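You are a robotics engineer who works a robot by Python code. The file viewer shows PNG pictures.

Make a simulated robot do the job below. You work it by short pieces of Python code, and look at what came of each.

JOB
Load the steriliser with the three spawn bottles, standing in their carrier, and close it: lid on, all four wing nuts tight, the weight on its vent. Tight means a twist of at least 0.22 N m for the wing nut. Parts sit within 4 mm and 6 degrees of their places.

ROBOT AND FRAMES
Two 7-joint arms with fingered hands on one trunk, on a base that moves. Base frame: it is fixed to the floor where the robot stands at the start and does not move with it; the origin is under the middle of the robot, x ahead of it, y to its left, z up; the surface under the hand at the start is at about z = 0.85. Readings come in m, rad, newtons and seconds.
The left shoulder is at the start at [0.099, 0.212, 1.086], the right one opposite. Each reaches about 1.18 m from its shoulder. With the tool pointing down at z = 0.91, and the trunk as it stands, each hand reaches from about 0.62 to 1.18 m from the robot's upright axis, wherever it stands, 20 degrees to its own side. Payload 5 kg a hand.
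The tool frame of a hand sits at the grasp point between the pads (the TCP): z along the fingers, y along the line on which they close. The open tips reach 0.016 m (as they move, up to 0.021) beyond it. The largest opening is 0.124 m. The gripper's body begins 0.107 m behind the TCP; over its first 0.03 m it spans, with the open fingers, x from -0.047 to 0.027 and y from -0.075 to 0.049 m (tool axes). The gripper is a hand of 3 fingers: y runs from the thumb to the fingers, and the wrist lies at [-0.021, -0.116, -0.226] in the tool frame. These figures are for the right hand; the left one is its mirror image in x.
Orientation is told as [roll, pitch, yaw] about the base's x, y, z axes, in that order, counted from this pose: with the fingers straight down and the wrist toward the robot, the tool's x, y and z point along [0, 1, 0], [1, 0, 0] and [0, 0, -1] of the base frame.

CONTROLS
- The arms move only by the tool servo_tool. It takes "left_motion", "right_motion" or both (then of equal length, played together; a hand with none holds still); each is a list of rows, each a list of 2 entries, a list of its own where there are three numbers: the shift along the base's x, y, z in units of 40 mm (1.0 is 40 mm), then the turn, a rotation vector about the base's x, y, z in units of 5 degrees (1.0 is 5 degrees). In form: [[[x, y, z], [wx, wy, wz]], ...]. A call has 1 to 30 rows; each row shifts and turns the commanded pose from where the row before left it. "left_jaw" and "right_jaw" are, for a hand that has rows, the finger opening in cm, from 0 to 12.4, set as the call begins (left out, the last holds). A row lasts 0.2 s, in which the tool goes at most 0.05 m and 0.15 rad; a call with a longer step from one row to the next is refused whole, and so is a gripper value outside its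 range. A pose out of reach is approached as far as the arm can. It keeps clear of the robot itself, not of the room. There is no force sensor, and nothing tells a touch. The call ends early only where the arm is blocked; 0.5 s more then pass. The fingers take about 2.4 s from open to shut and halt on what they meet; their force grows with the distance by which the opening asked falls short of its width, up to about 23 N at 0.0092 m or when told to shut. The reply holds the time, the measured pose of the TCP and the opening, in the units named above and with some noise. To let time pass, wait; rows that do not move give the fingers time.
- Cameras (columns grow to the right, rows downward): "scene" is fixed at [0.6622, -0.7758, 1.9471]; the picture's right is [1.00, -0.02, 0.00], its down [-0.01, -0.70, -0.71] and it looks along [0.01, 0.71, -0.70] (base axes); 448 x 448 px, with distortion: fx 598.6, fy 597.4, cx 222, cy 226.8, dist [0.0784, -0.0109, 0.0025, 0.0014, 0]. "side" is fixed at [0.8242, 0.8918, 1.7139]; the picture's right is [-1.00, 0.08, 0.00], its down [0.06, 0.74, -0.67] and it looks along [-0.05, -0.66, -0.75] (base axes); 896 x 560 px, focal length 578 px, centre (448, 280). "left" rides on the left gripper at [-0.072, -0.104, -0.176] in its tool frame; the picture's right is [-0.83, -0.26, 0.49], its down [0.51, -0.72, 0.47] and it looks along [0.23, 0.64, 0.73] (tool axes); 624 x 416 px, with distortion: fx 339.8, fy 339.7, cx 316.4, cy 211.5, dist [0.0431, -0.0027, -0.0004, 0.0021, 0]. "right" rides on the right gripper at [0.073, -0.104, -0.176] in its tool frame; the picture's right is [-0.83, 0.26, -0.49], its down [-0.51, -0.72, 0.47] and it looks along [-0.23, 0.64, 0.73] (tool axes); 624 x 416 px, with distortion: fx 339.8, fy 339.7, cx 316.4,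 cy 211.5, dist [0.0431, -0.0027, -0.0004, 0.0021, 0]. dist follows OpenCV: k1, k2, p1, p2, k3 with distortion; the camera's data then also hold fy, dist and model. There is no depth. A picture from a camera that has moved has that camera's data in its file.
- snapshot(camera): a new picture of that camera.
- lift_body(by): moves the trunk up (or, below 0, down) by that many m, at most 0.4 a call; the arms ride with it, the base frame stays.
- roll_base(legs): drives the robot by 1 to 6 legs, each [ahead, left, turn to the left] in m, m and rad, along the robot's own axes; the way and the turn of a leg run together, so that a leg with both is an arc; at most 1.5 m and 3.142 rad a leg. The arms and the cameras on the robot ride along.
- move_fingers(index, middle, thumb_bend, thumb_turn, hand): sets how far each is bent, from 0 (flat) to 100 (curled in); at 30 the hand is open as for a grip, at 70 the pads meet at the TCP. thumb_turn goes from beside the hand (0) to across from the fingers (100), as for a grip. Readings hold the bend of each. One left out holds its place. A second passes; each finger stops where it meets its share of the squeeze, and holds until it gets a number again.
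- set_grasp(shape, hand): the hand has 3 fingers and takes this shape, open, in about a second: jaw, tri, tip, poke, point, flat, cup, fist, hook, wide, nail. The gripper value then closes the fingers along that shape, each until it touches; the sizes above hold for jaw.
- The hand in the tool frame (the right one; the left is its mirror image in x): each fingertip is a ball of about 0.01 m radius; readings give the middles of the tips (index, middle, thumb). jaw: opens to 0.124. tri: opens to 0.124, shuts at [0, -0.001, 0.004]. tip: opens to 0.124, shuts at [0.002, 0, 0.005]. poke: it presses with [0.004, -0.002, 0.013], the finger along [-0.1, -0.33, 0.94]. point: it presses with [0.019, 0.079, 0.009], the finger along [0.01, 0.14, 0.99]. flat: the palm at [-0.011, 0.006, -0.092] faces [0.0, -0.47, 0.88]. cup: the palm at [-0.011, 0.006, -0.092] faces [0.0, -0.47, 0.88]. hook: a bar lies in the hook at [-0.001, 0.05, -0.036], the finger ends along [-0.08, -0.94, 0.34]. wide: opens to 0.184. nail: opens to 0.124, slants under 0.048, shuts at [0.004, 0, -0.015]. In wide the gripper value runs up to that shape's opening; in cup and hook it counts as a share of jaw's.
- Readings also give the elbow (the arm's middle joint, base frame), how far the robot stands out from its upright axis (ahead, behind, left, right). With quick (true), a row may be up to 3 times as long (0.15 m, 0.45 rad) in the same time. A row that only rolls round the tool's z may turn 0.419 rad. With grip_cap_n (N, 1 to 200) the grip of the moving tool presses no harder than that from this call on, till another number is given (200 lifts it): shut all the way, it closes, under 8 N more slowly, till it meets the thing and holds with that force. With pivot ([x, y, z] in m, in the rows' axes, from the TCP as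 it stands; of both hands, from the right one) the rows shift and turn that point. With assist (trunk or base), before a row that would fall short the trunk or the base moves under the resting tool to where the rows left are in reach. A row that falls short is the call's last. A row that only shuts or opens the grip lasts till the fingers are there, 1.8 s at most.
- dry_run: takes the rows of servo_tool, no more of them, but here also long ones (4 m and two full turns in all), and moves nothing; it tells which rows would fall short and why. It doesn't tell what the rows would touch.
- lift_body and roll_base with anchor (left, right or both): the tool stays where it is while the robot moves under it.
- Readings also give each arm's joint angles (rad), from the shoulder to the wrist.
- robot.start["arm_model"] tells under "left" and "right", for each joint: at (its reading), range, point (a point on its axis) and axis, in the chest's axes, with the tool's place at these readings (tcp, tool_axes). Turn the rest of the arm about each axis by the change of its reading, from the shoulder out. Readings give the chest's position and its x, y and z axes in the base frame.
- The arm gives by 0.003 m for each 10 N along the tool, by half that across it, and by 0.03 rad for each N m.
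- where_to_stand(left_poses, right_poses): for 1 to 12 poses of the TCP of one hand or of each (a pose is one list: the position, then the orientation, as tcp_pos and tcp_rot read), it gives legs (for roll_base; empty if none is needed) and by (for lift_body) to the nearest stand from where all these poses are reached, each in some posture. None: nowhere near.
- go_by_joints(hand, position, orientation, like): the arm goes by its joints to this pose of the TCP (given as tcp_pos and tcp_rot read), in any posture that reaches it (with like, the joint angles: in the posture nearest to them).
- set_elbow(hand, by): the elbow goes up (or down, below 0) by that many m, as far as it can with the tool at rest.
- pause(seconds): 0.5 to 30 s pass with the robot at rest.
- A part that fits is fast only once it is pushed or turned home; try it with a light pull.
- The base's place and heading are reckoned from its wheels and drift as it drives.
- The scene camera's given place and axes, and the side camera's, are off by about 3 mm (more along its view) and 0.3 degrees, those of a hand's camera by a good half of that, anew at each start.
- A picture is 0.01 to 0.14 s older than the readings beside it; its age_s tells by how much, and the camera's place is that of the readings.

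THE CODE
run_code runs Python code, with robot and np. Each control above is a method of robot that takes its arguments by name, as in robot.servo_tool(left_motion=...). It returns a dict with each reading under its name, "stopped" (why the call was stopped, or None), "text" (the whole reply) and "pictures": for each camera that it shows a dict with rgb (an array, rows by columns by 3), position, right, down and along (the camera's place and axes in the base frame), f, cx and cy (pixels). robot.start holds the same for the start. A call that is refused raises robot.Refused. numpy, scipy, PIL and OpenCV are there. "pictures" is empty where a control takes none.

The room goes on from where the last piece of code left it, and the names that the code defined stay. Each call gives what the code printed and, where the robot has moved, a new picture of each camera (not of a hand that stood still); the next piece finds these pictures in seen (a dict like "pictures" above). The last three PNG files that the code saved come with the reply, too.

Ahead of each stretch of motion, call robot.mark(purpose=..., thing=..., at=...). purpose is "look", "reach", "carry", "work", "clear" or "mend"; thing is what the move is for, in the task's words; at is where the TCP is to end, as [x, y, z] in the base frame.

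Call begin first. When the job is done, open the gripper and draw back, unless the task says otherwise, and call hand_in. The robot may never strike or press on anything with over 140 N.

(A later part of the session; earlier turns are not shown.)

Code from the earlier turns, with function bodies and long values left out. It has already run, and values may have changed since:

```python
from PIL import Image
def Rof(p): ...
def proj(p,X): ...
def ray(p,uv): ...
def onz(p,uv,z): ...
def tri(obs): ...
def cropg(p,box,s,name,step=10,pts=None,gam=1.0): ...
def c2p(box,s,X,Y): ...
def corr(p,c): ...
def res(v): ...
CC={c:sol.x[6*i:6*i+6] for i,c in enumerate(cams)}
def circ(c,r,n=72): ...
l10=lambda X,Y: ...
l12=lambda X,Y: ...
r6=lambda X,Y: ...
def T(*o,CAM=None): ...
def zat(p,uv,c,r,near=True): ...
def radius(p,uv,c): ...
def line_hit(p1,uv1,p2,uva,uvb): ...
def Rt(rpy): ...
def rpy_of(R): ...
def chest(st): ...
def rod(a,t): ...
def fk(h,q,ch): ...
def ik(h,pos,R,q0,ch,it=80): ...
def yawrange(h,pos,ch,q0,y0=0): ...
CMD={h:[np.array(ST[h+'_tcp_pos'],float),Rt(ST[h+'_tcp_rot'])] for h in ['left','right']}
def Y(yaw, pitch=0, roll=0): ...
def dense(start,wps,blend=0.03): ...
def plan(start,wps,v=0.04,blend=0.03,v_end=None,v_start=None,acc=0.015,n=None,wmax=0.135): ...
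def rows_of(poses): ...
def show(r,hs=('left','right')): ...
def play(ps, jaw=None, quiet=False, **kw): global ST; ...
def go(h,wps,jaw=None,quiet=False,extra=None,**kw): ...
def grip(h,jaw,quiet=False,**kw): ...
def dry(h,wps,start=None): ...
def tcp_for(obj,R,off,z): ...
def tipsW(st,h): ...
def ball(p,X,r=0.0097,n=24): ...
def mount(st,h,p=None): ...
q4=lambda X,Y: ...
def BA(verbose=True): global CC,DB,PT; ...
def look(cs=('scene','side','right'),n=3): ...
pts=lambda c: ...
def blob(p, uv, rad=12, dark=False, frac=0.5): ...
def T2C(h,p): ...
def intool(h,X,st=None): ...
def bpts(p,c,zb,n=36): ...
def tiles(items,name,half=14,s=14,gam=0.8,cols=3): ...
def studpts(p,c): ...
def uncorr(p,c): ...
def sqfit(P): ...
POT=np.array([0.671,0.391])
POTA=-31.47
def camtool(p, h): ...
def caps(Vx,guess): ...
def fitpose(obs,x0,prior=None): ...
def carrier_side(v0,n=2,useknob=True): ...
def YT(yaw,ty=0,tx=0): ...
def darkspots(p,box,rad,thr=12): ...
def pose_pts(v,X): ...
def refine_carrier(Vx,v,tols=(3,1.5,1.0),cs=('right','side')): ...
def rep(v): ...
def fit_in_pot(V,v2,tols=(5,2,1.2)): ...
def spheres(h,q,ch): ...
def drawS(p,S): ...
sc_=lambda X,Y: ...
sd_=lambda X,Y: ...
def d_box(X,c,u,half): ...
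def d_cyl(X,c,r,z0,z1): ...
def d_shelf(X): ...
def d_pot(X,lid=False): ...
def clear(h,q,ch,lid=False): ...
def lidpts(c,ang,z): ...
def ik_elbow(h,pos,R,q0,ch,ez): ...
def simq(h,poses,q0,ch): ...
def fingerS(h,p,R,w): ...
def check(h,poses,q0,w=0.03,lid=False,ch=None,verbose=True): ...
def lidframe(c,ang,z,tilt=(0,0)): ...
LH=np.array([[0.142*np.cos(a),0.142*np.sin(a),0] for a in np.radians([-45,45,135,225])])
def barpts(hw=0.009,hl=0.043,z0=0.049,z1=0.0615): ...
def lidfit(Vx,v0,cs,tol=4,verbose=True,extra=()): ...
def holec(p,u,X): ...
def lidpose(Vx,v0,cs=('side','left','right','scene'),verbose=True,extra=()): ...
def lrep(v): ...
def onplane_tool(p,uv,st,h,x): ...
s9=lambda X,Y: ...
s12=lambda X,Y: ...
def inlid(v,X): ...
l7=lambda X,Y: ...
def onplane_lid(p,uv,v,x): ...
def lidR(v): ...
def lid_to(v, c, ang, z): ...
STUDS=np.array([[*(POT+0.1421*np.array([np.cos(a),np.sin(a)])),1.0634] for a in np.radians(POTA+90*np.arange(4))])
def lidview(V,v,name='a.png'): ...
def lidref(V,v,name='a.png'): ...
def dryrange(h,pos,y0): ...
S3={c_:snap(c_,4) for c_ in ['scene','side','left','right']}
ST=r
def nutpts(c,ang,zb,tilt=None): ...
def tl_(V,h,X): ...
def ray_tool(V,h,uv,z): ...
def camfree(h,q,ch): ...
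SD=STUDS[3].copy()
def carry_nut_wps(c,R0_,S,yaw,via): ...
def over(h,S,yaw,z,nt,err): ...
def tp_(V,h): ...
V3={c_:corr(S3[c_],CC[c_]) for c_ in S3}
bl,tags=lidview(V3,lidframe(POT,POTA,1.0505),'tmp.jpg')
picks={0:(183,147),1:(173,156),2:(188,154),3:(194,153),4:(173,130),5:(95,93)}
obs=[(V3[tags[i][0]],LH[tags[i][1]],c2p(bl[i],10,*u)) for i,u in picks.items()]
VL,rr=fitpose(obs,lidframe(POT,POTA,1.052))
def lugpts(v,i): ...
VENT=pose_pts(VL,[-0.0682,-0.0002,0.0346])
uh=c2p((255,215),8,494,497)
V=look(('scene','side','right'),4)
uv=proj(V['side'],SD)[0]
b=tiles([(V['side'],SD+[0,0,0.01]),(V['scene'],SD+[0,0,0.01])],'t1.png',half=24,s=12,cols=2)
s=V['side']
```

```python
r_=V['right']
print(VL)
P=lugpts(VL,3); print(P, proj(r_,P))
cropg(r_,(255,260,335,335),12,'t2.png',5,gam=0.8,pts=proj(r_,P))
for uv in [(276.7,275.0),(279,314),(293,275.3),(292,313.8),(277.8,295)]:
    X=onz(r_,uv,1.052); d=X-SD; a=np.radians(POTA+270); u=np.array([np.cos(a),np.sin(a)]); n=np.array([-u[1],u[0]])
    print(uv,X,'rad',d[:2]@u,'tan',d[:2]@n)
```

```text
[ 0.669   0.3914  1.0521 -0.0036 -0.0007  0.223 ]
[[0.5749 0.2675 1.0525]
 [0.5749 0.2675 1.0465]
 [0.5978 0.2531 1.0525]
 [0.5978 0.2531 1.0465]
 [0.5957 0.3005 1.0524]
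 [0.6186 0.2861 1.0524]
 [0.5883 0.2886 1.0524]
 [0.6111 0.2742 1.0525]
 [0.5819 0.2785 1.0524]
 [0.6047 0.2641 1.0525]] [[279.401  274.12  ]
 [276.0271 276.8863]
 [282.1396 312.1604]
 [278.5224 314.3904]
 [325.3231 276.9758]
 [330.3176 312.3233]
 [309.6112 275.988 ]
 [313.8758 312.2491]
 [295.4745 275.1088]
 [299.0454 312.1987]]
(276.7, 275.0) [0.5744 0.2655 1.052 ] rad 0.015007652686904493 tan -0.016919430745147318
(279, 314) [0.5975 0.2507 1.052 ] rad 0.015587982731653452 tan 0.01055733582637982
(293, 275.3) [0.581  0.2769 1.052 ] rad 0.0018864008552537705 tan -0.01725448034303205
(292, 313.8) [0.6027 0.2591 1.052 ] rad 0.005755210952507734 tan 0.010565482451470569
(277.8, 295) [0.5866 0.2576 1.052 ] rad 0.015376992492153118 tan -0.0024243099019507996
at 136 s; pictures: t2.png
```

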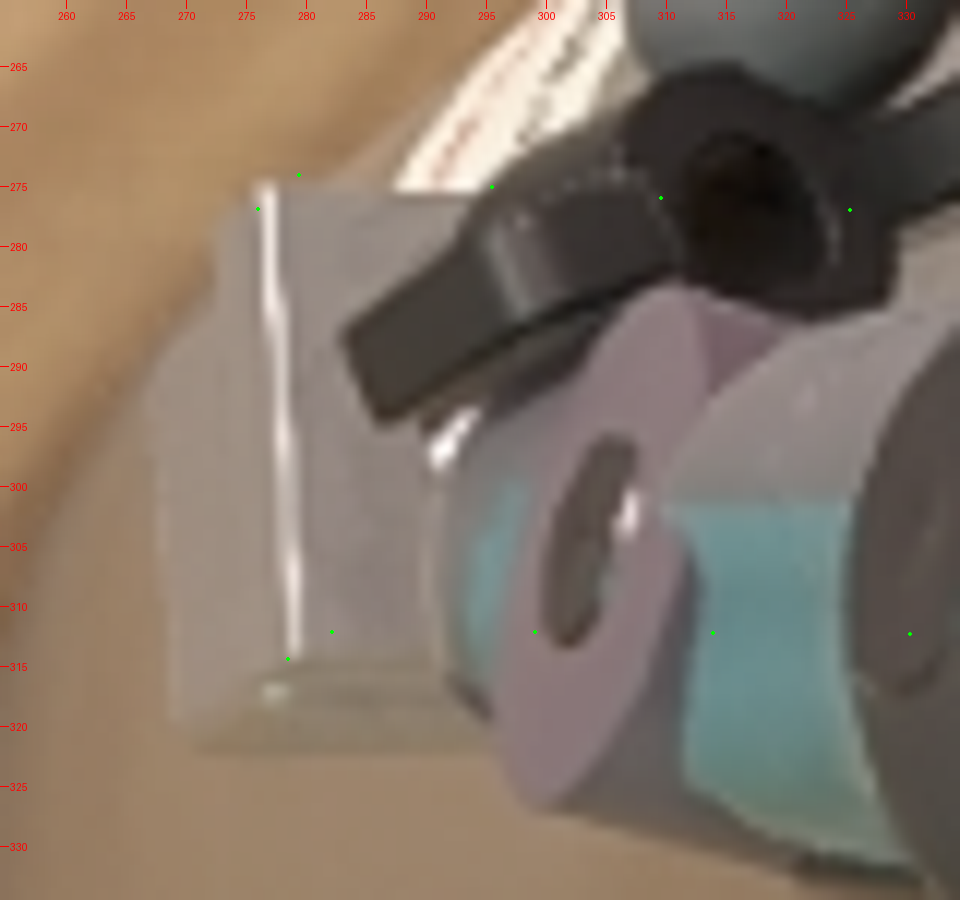

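```python
robot.mark(purpose='carry',thing='wing nut',at=[0.5993,0.2736,1.0795])
r=go('right',[((0.5993,0.2736,1.0795),Y(122))],v=0.004)
V=look(('side','right'),4); s=V['side']; r_=V['right']
print(tp_(V,'right')[0]-CMD['right'][0])
cropg(s,(548,230,580,266),28,'t1.png',5,gam=0.7,pts=proj(s,np.r_[circ(SD-[0,0,0.0115],0.004,12),circ(SD+[0,0,0.0171],0.0045,12),circ(SD+[0,0,0.0026],0.0098,16)]))
cropg(r_,(255,250,345,335),11,'t2.png',5,gam=0.8,pts=proj(r_,np.r_[lugpts(VL,3),circ(SD+[0,0,0.0171],0.0045,12)]))
```

```text
t 136.9 stopped None
right [0.5999, 0.2725, 1.082] [  0.06   0.11 122.04] w 0.0172 err mm [ 0.6 -1.1  2.5] q [2.347, 0.091, -1.288, 1.449, 2.11, -1.388, -0.703] elb [0.5727, -0.2193, 1.1709]
   tips [[0.0031, 0.0164, 0.0051], [-0.0124, -0.0034, -0.0709], [0.0005, -0.0176, 0.003]] [65.0, 100.0, 65.0, 100.0]
[-0.0014 -0.002   0.0025]
at 137 s; pictures: scene, right, side, t1.png, t2.png
```

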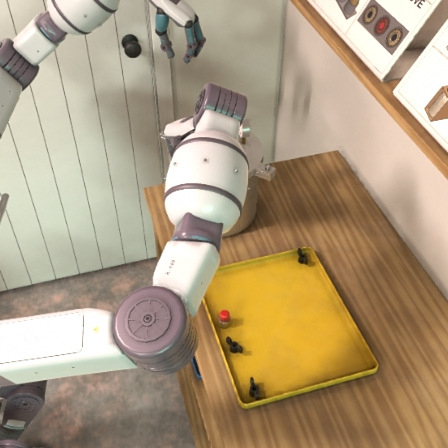

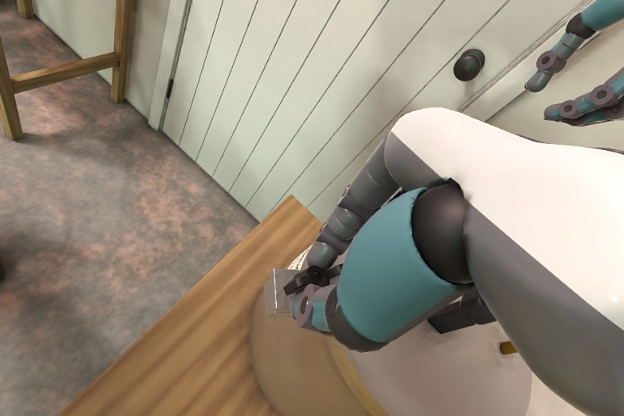

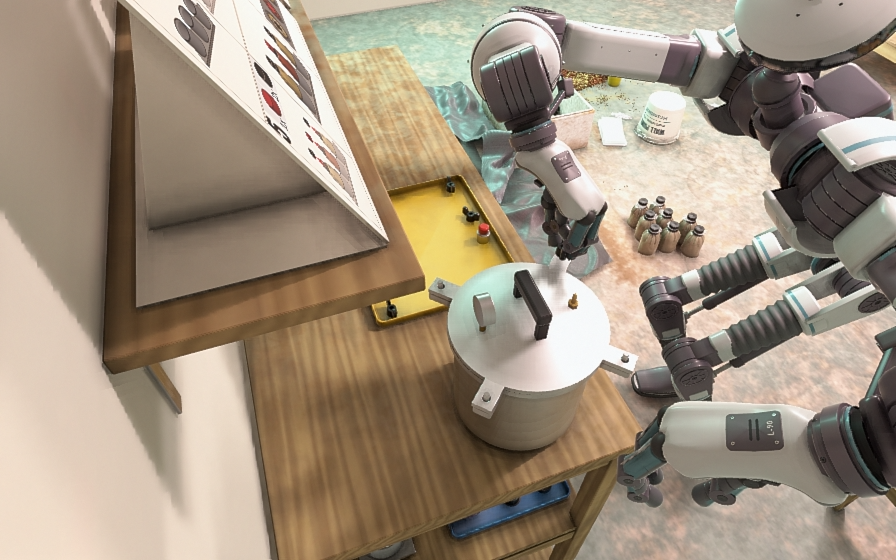

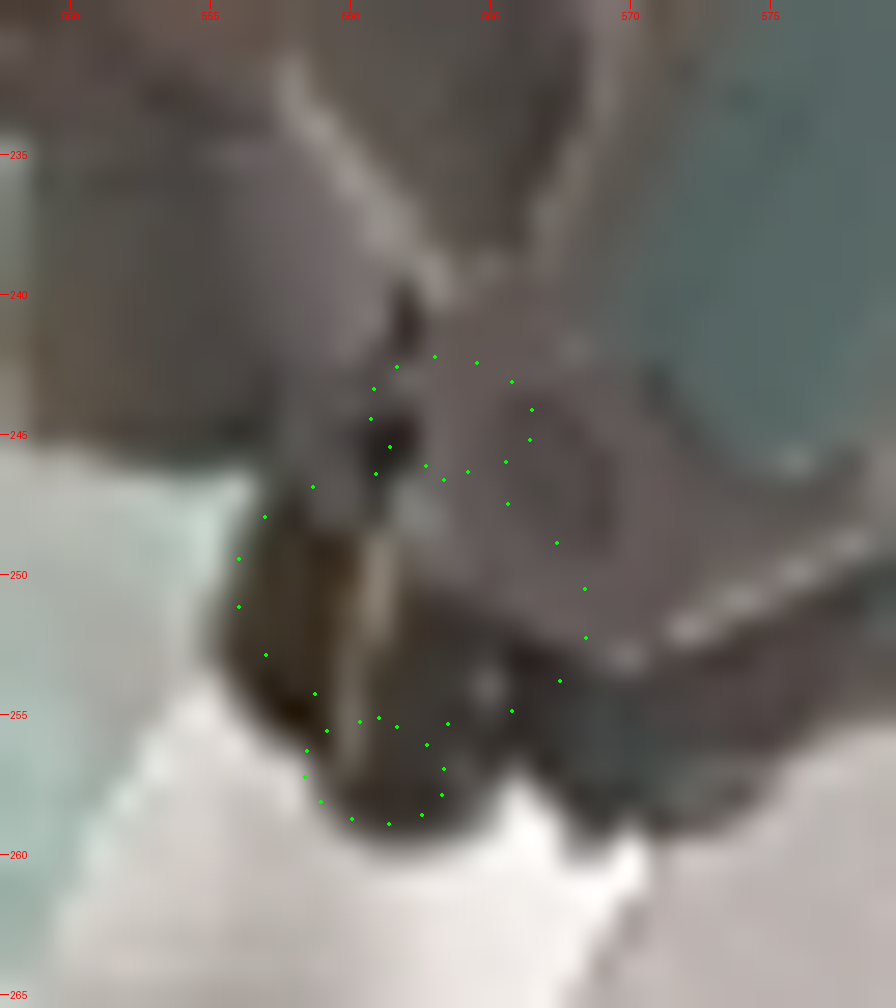

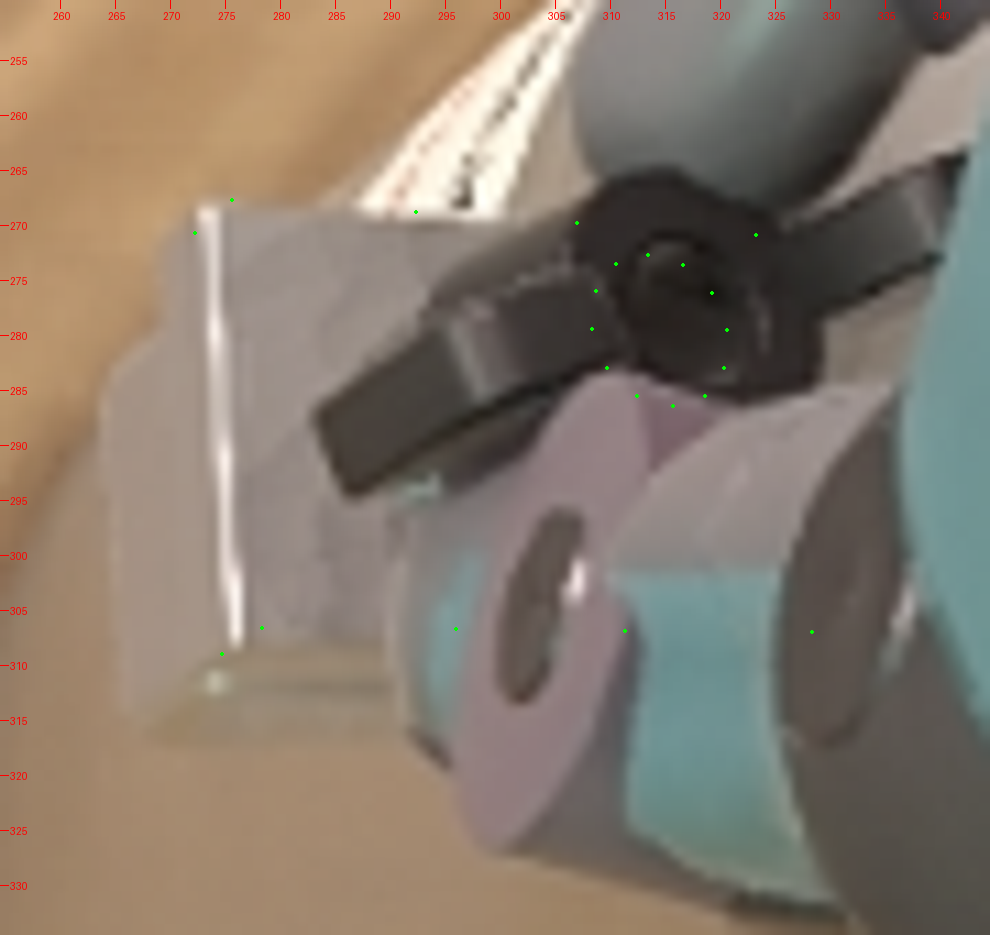

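```python
def nview(h,S,zt,extra=True):
    global V
    V=look(('side',h),4); s=V['side']; r_=V[h]
    p,R=tp_(V,h); print('camtool',p,'-CMD',p-CMD[h][0])
    uv=proj(s,S)[0]; x0,y0=int(uv[0])-16,int(uv[1])-20
    a=cropg(s,(x0,y0,x0+34,y0+36),22,'tmp.jpg',5,gam=0.7,pts=proj(s,np.r_[circ([S[0],S[1],zt],0.0045,12),circ([S[0],S[1],zt-0.0145],0.0098,16)]))
    cx=300 if h=='right' else 333
    b=cropg(r_,(cx-45,245,cx+45,333),9,'tmp.jpg',5,gam=0.7,pts=proj(r_,np.r_[circ([S[0],S[1],zt],0.0045,12)]))
    out=Image.new('RGB',(a.width+b.width,792)); out.paste(a,(0,0)); out.paste(b,(a.width,0)); out.save('t1.png')
robot.mark(purpose='carry',thing='wing nut',at=[0.5985,0.2718,1.074])
r=go('right',[((0.5985,0.2718,1.0775),Y(122)),((0.5985,0.2718,1.074),Y(122))],v=0.002,blend=0.001)
nview('right',SD,1.0755)
```

```text
t 138.2 stopped None
right [0.5981, 0.2716, 1.0762] [  0.06   0.   122.04] w 0.0172 err mm [-0.4 -0.2  2.2] q [2.339, 0.098, -1.29, 1.463, 2.103, -1.382, -0.702] elb [0.5733, -0.2247, 1.1646]
   tips [[0.0029, 0.0171, 0.005], [-0.0124, -0.0034, -0.0709], [-0.0005, -0.0177, 0.0034]] [65.0, 100.0, 65.0, 100.0]
camtool [0.5969 0.2694 1.0764] -CMD [-0.0016 -0.0024  0.0024]
at 138 s; pictures: scene, right, side, t1.png
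```

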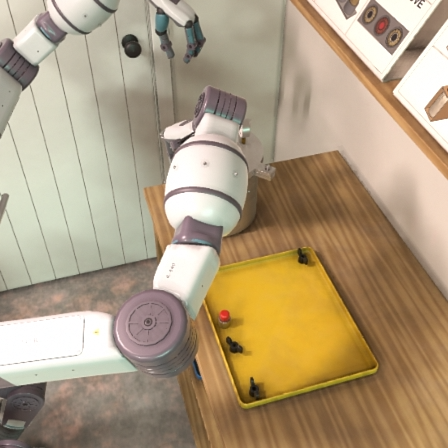

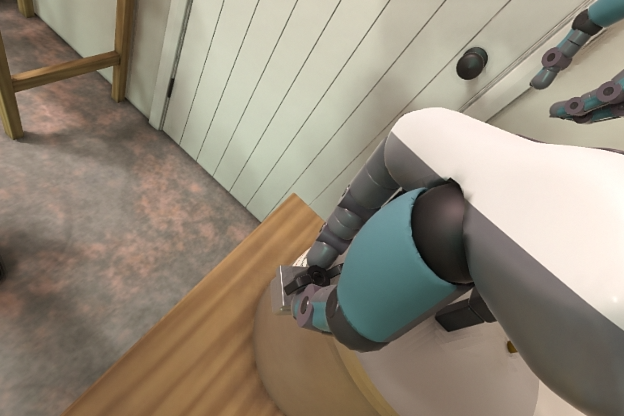

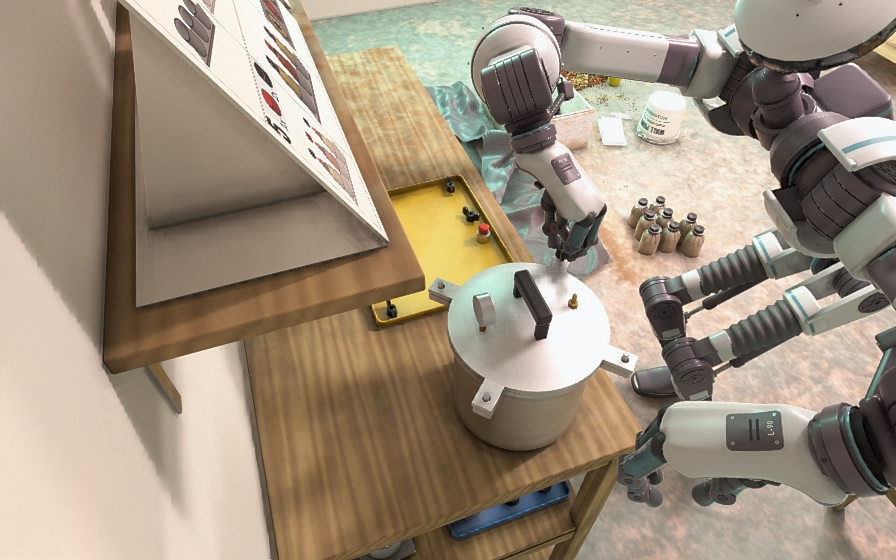

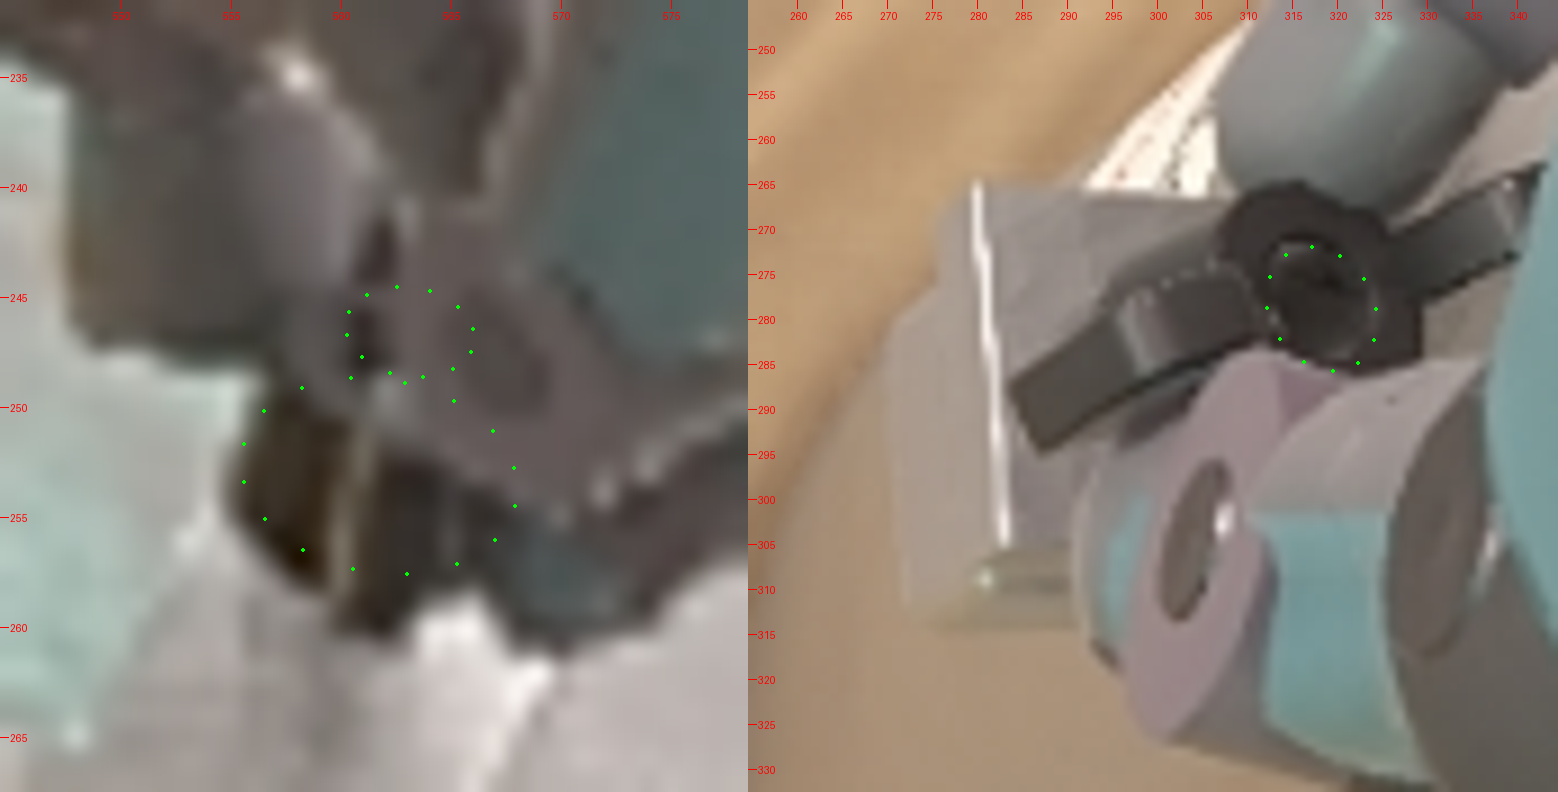

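```python
robot.mark(purpose='work',thing='wing nut',at=[0.5985,0.2718,1.0715])
r=go('right',[((0.5985,0.2718,1.0715),Y(122))],v=0.002)
nview('right',SD,1.073)
```

```text
t 139.1 stopped None
right [0.5981, 0.2708, 1.075] [  0.06   0.   122.04] w 0.0137 err mm [-0.4 -1.   3.5] q [2.337, 0.098, -1.29, 1.463, 2.101, -1.382, -0.703] elb [0.5733, -0.2247, 1.1646]
   tips [[0.0025, 0.017, 0.0066], [-0.0132, -0.0045, -0.0647], [-0.0005, -0.0177, 0.0034]] [63.0, 97.0, 65.0, 100.0]
camtool [0.598  0.2686 1.0756] -CMD [-0.0005 -0.0032  0.0041]
at 139 s; pictures: scene, right, side, t1.png
```

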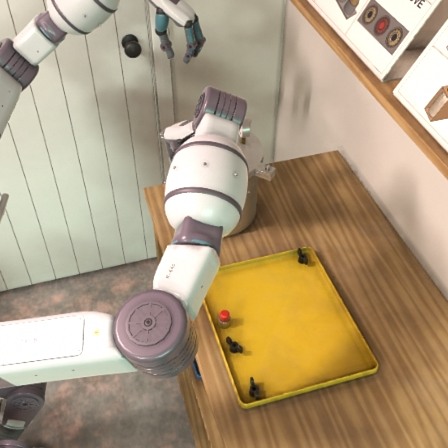

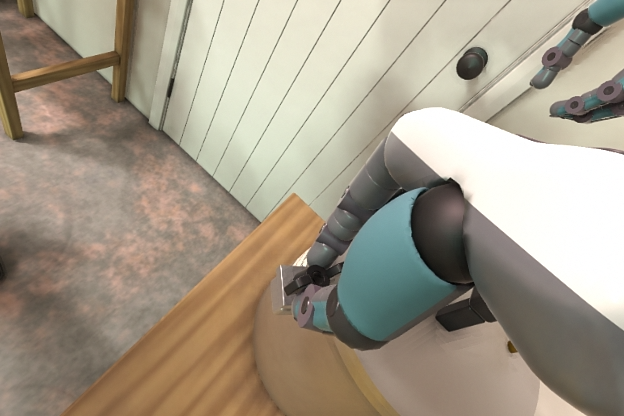

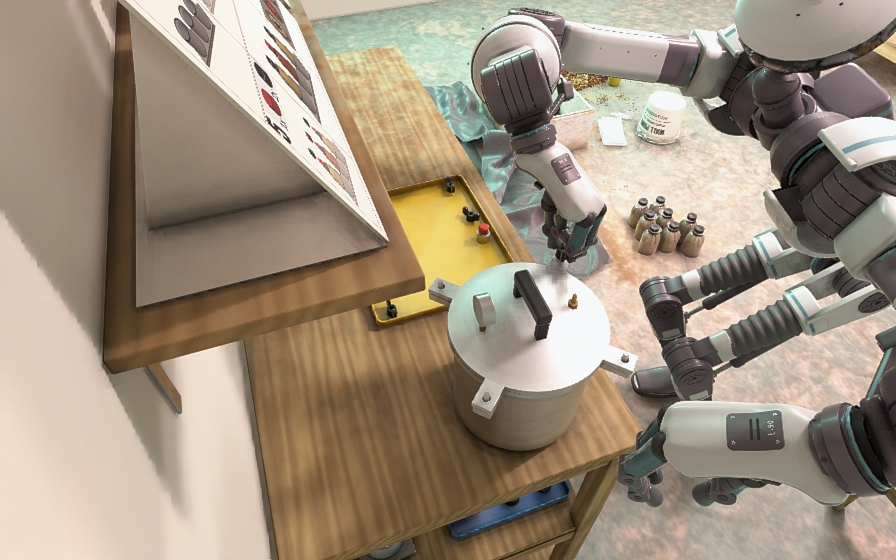

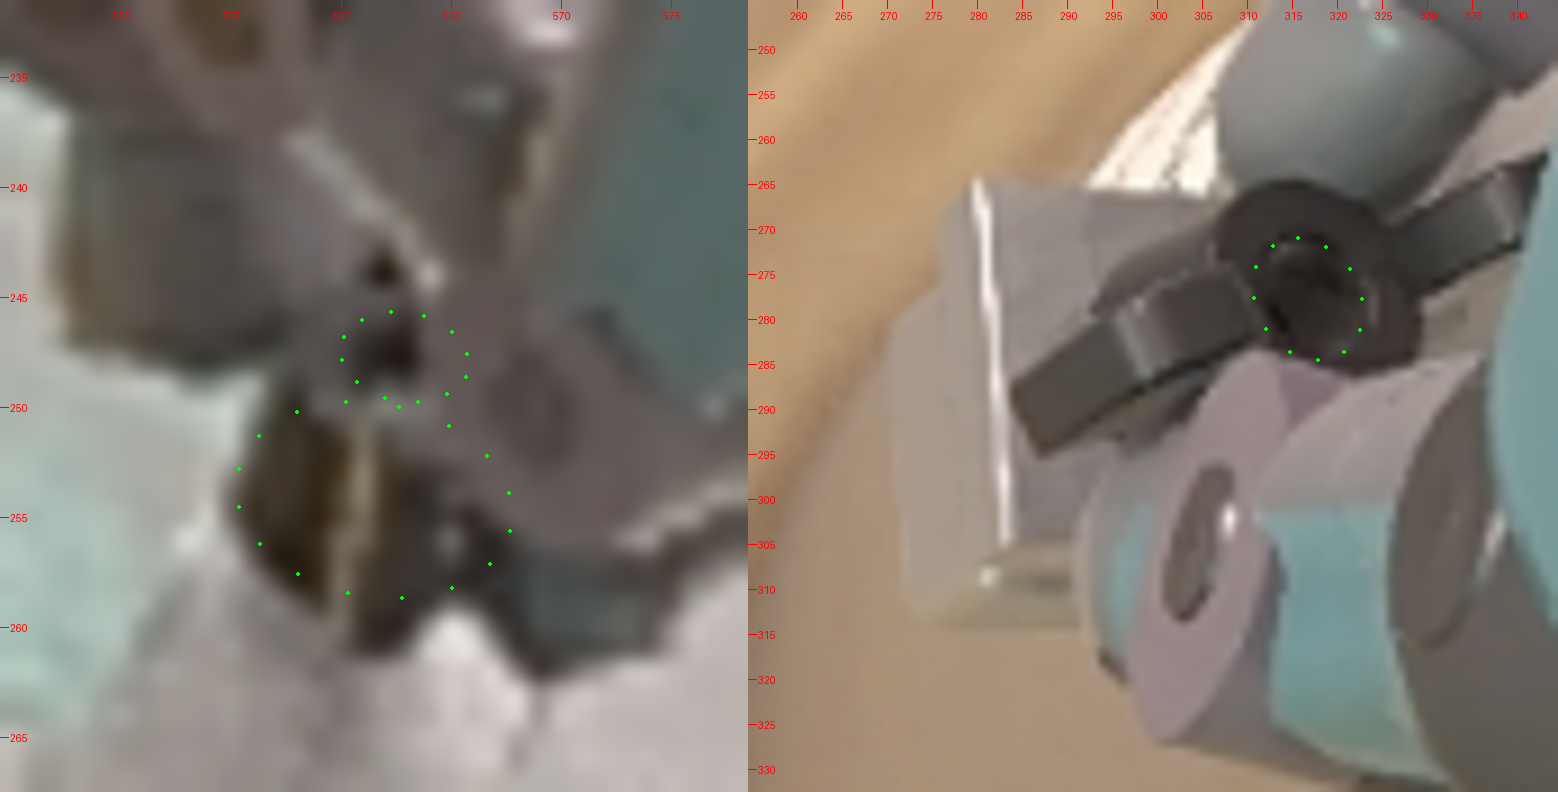

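```python
def tposes(h,c,nt,y1,z1,step=8.0,c1=None):
    # turn about the point c (CMD space) with the nut at nt in the tool frame
    p0,R0_=CMD[h]; y0=YAW[h]; n=max(2,int(np.ceil(abs(y1-y0)/step))+1)
    t=np.linspace(0,1,n+1); 
    w=np.ones(n); w[0]=w[-1]=0.5; t=np.r_[0,np.cumsum(w)/w.sum()]
    c=np.array(c[:2]); c1=c if c1 is None else np.array(c1[:2])
    f=lambda y,cc: cc-(Y(y)@np.r_[nt[:2],0])[:2]
    d0=p0[:2]-f(y0,c)
    out=[]
    for x in t:
        y=y0+(y1-y0)*x
        out.append((np.r_[f(y,c+(c1-c)*x)+d0*(1-x),p0[2]+(z1-p0[2])*x],Y(y)))
    YAW[h]=y1
    return out
YAW={'right':122.0,'left':-20.0}
ntD=np.array([0.0008,0.0009]); cD=CMD['right'][0][:2]+(Y(122)@np.r_[ntD,0])[:2]; print(cD-SD[:2])
r=play({'right':tposes('right',cD,ntD,52,1.0715)})
nview('right',SD,1.072)
```

```text
[0.0007 0.0027]
t 141.6 stopped None
right [0.5981, 0.2696, 1.0739] [ 0.29 -0.11 52.14] w 0.0179 err mm [ 0.7 -1.3  2.4] q [2.663, 0.213, -1.587, 1.824, 1.574, -1.054, 0.819] elb [0.5294, -0.279, 1.2969]
   tips [[0.0034, 0.016, 0.0054], [-0.0127, -0.0028, -0.0709], [-0.0005, -0.0177, 0.0034]] [65.0, 100.0, 64.0, 100.0]
camtool [0.5979 0.2704 1.0748] -CMD [ 0.0005 -0.0005  0.0033]
at 142 s; pictures: scene, right, side, t1.png
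```

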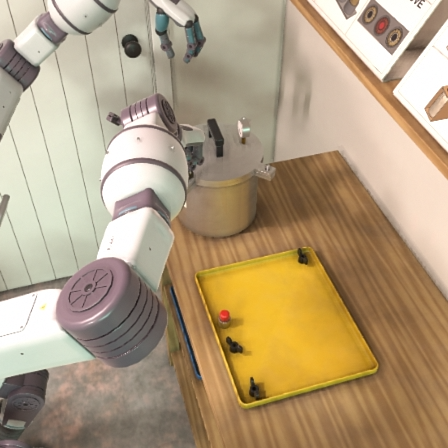

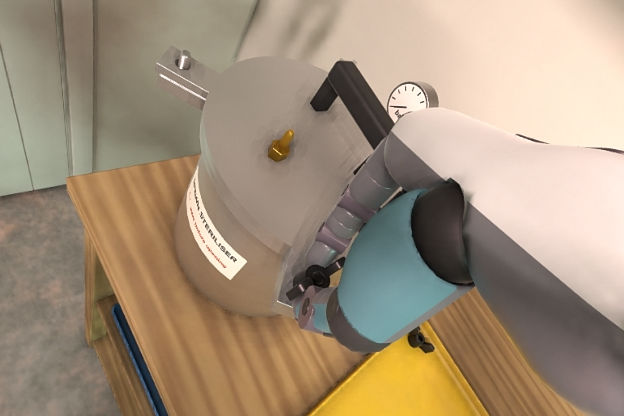

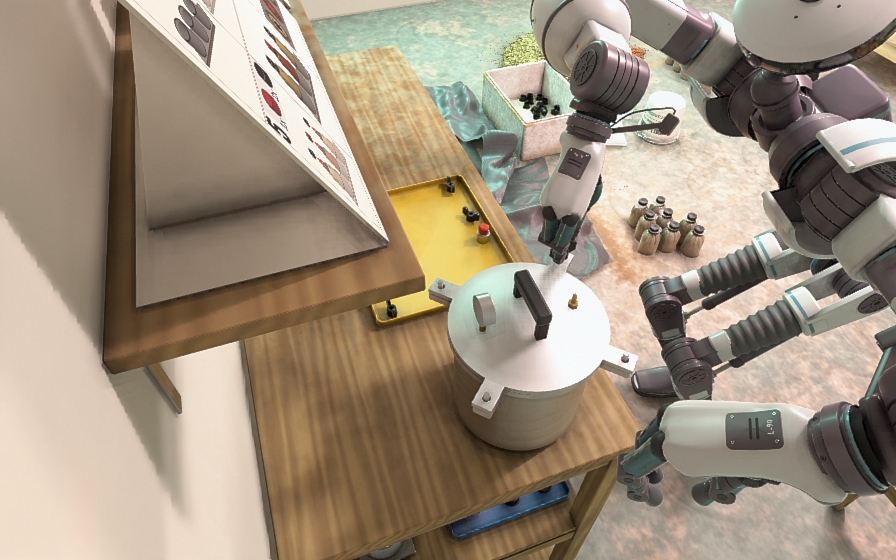

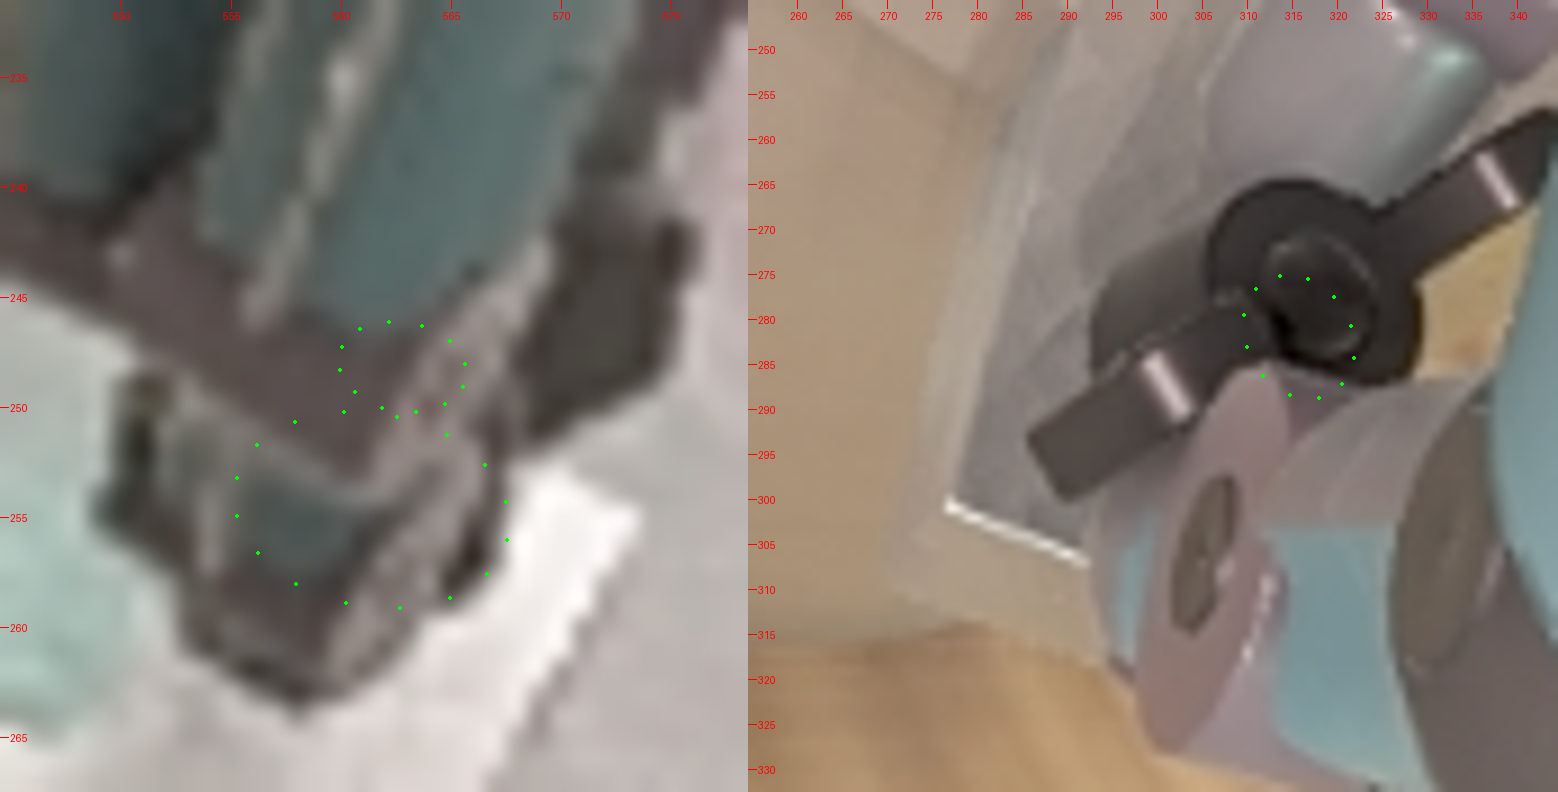

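```python
VD52=V
ps=tposes('right',cD,ntD,-88,1.0697,c1=cD+[-0.0005,-0.001])
q=check('right',ps,np.array(ST['right_joint angles']),w=None,lid=True)
r=play({'right':ps})
nview('right',SD,1.070)
```

```text
ok True pot (np.float64(0.045), 'hand19') shelf (np.float64(0.216), 'hand19') end q [ 2.89 -0.31 -1.89  1.24  2.21 -1.99  2.86] elbow [ 0.4498 -0.0344  1.3596] rows 19
t 146.2 stopped None
right [0.5954, 0.2702, 1.0726] [  0.17   0.11 -88.24] w 0.016 err mm [-0.6 -1.8  2.9] q [2.862, -0.295, -1.848, 1.244, 2.18, -2.018, 2.892] elb [0.4572, -0.0402, 1.353]
   tips [[0.0015, 0.0173, 0.0055], [-0.0127, -0.0028, -0.0709], [-0.0005, -0.0177, 0.0034]] [64.0, 100.0, 65.0, 100.0]
camtool [0.5964 0.2698 1.0733] -CMD [ 0.0004 -0.0022  0.0036]
at 146 s; pictures: scene, right, side, t1.png
```

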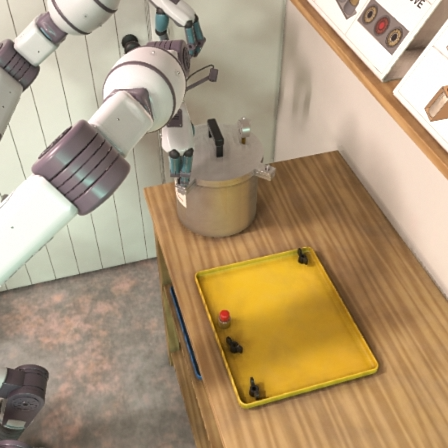

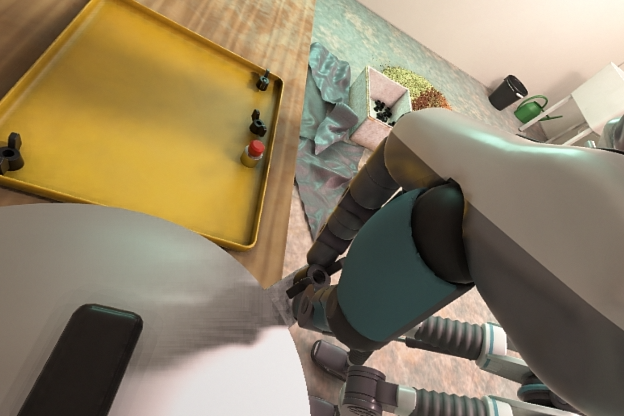

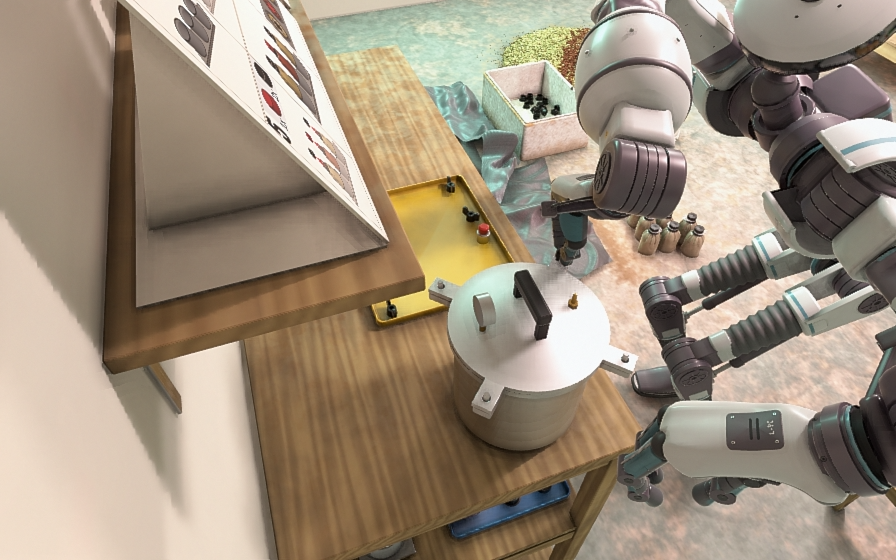

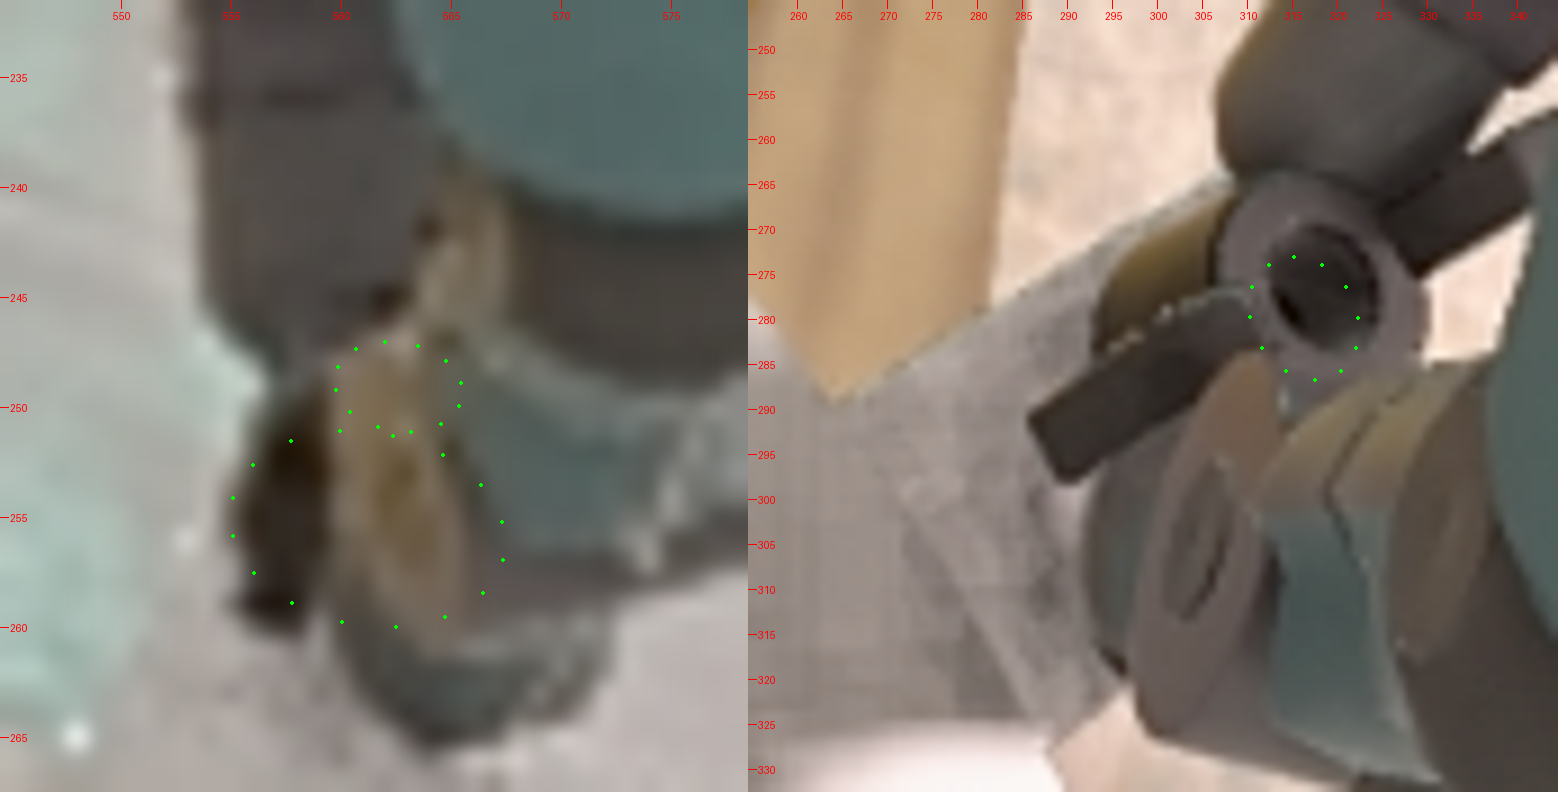

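```python
VDm88=V
def roll(h,y1,step=14.0,pre=1):
    p0=CMD[h][0]; y0=YAW[h]; n=max(2,int(np.ceil(abs(y1-y0)/step))+1)
    w=np.ones(n); w[0]=w[-1]=0.5; t=np.r_[0,np.cumsum(w)/w.sum()]
    YAW[h]=y1
    return [(p0.copy(),Y(y0))]*pre+[(p0.copy(),Y(y0+(y1-y0)*x)) for x in t]
ps=roll('right',92)
q=check('right',ps,np.array(ST['right_joint angles']),w=0.05,lid=True)
r=play({'right':ps},{'right':5.2})
nview('right',SD,1.072)
```

```text
ok True pot (np.float64(-0.001), 'thumb14') shelf (np.float64(0.216), 'hand0') end q [ 2.44  0.2  -1.41  1.66  1.9  -1.11 -0.11] elbow [ 0.5589 -0.2723  1.2053] rows 15
t 150.8 stopped None
right [0.5961, 0.2694, 1.0732] [-0.34 -0.23 92.13] w 0.0532 err mm [ 0.1 -2.6  3.5] q [2.384, 0.192, -1.332, 1.667, 1.831, -1.175, -0.089] elb [0.5677, -0.2698, 1.1793]
   tips [[0.0, 0.0364, 0.0054], [-0.0121, -0.0059, -0.0567], [-0.0002, -0.0365, 0.0027]] [53.0, 93.0, 53.0, 100.0]
camtool [0.5952 0.2693 1.0734] -CMD [-0.0008 -0.0027  0.0037]
at 151 s; pictures: scene, right, side, t1.png
```

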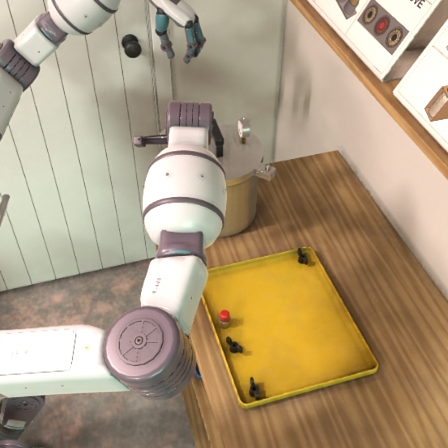

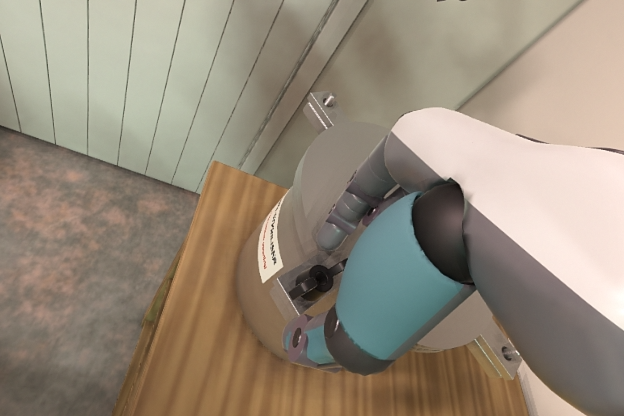

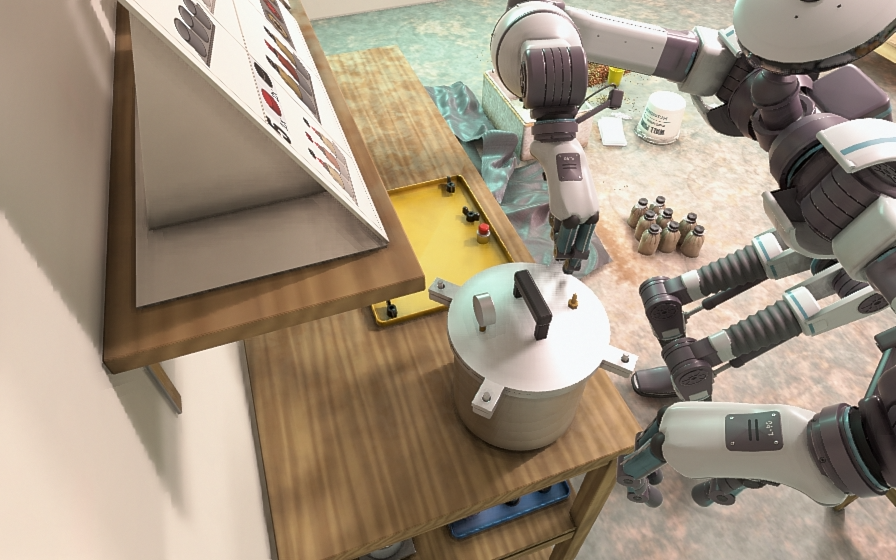

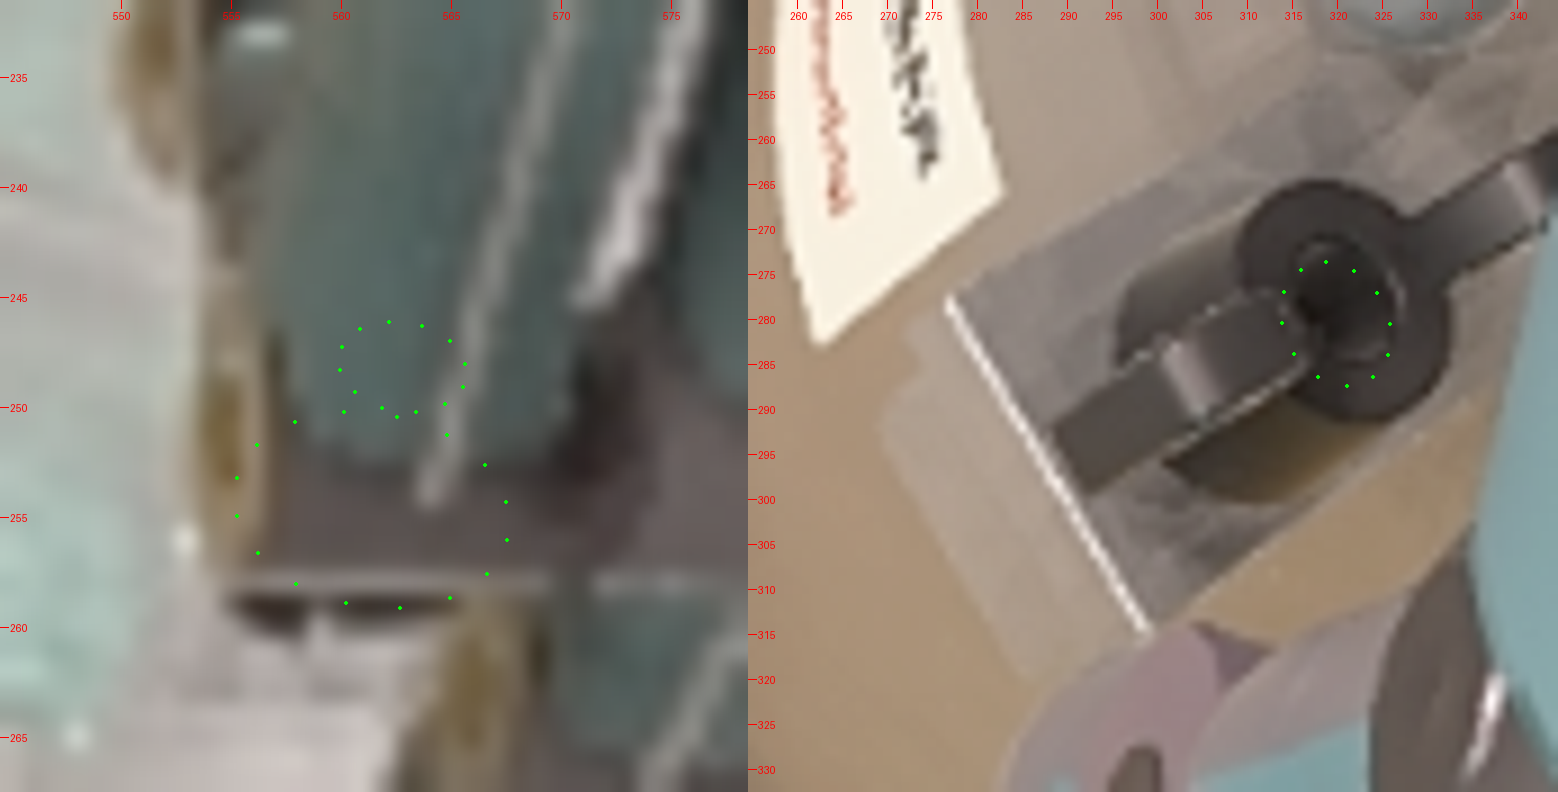

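```python
def frameS(i):
    a=np.radians(POTA+90*i); u=np.array([np.cos(a),np.sin(a),0]); return u,np.array([-u[1],u[0],0])
def hgt(p,i,corners,bore):
    u,n=frameS(i); S=np.array(STUDS[i])
    C=[onz(p,c,1.052)-S for c in corners]
    print('corners rad/tan',[(round(c@u*1e3,1),round(c@n*1e3,1)) for c in C])
    o,v=ray(p,bore)
    for z in (1.066,1.070,1.074,1.078):
        X=onz(p,bore,z)-S; print('  z',z,'rad %.1f tan %.1f'%(X@u*1e3,X@n*1e3))
hgt(V['right'],3,[(276.8,277.7),(298.7,314.6)],(320.7,278))
hgt(VD52['right'],3,[(276.7,300.7),(291.5,306.5)],(317.2,277.3))
VD92=V
cropg(V['right'],(270,250,350,325),12,'t2.png',5,gam=0.6,pts=proj(V['right'],nutpts(SD,92-32,1.059)))
```

```text
corners rad/tan [(np.float64(14.0), np.float64(-16.9)), (np.float64(14.6), np.float64(10.7))]
  z 1.066 rad -5.7 tan -0.9
  z 1.07 rad -2.7 tan -0.9
  z 1.074 rad 0.3 tan -1.0
  z 1.078 rad 3.3 tan -1.0
corners rad/tan [(np.float64(12.7), np.float64(-15.5)), (np.float64(12.8), np.float64(-4.6))]
  z 1.066 rad -6.5 tan 3.2
  z 1.07 rad -4.2 tan 1.4
  z 1.074 rad -1.9 tan -0.5
  z 1.078 rad 0.3 tan -2.3
at 151 s; pictures: t2.png
```

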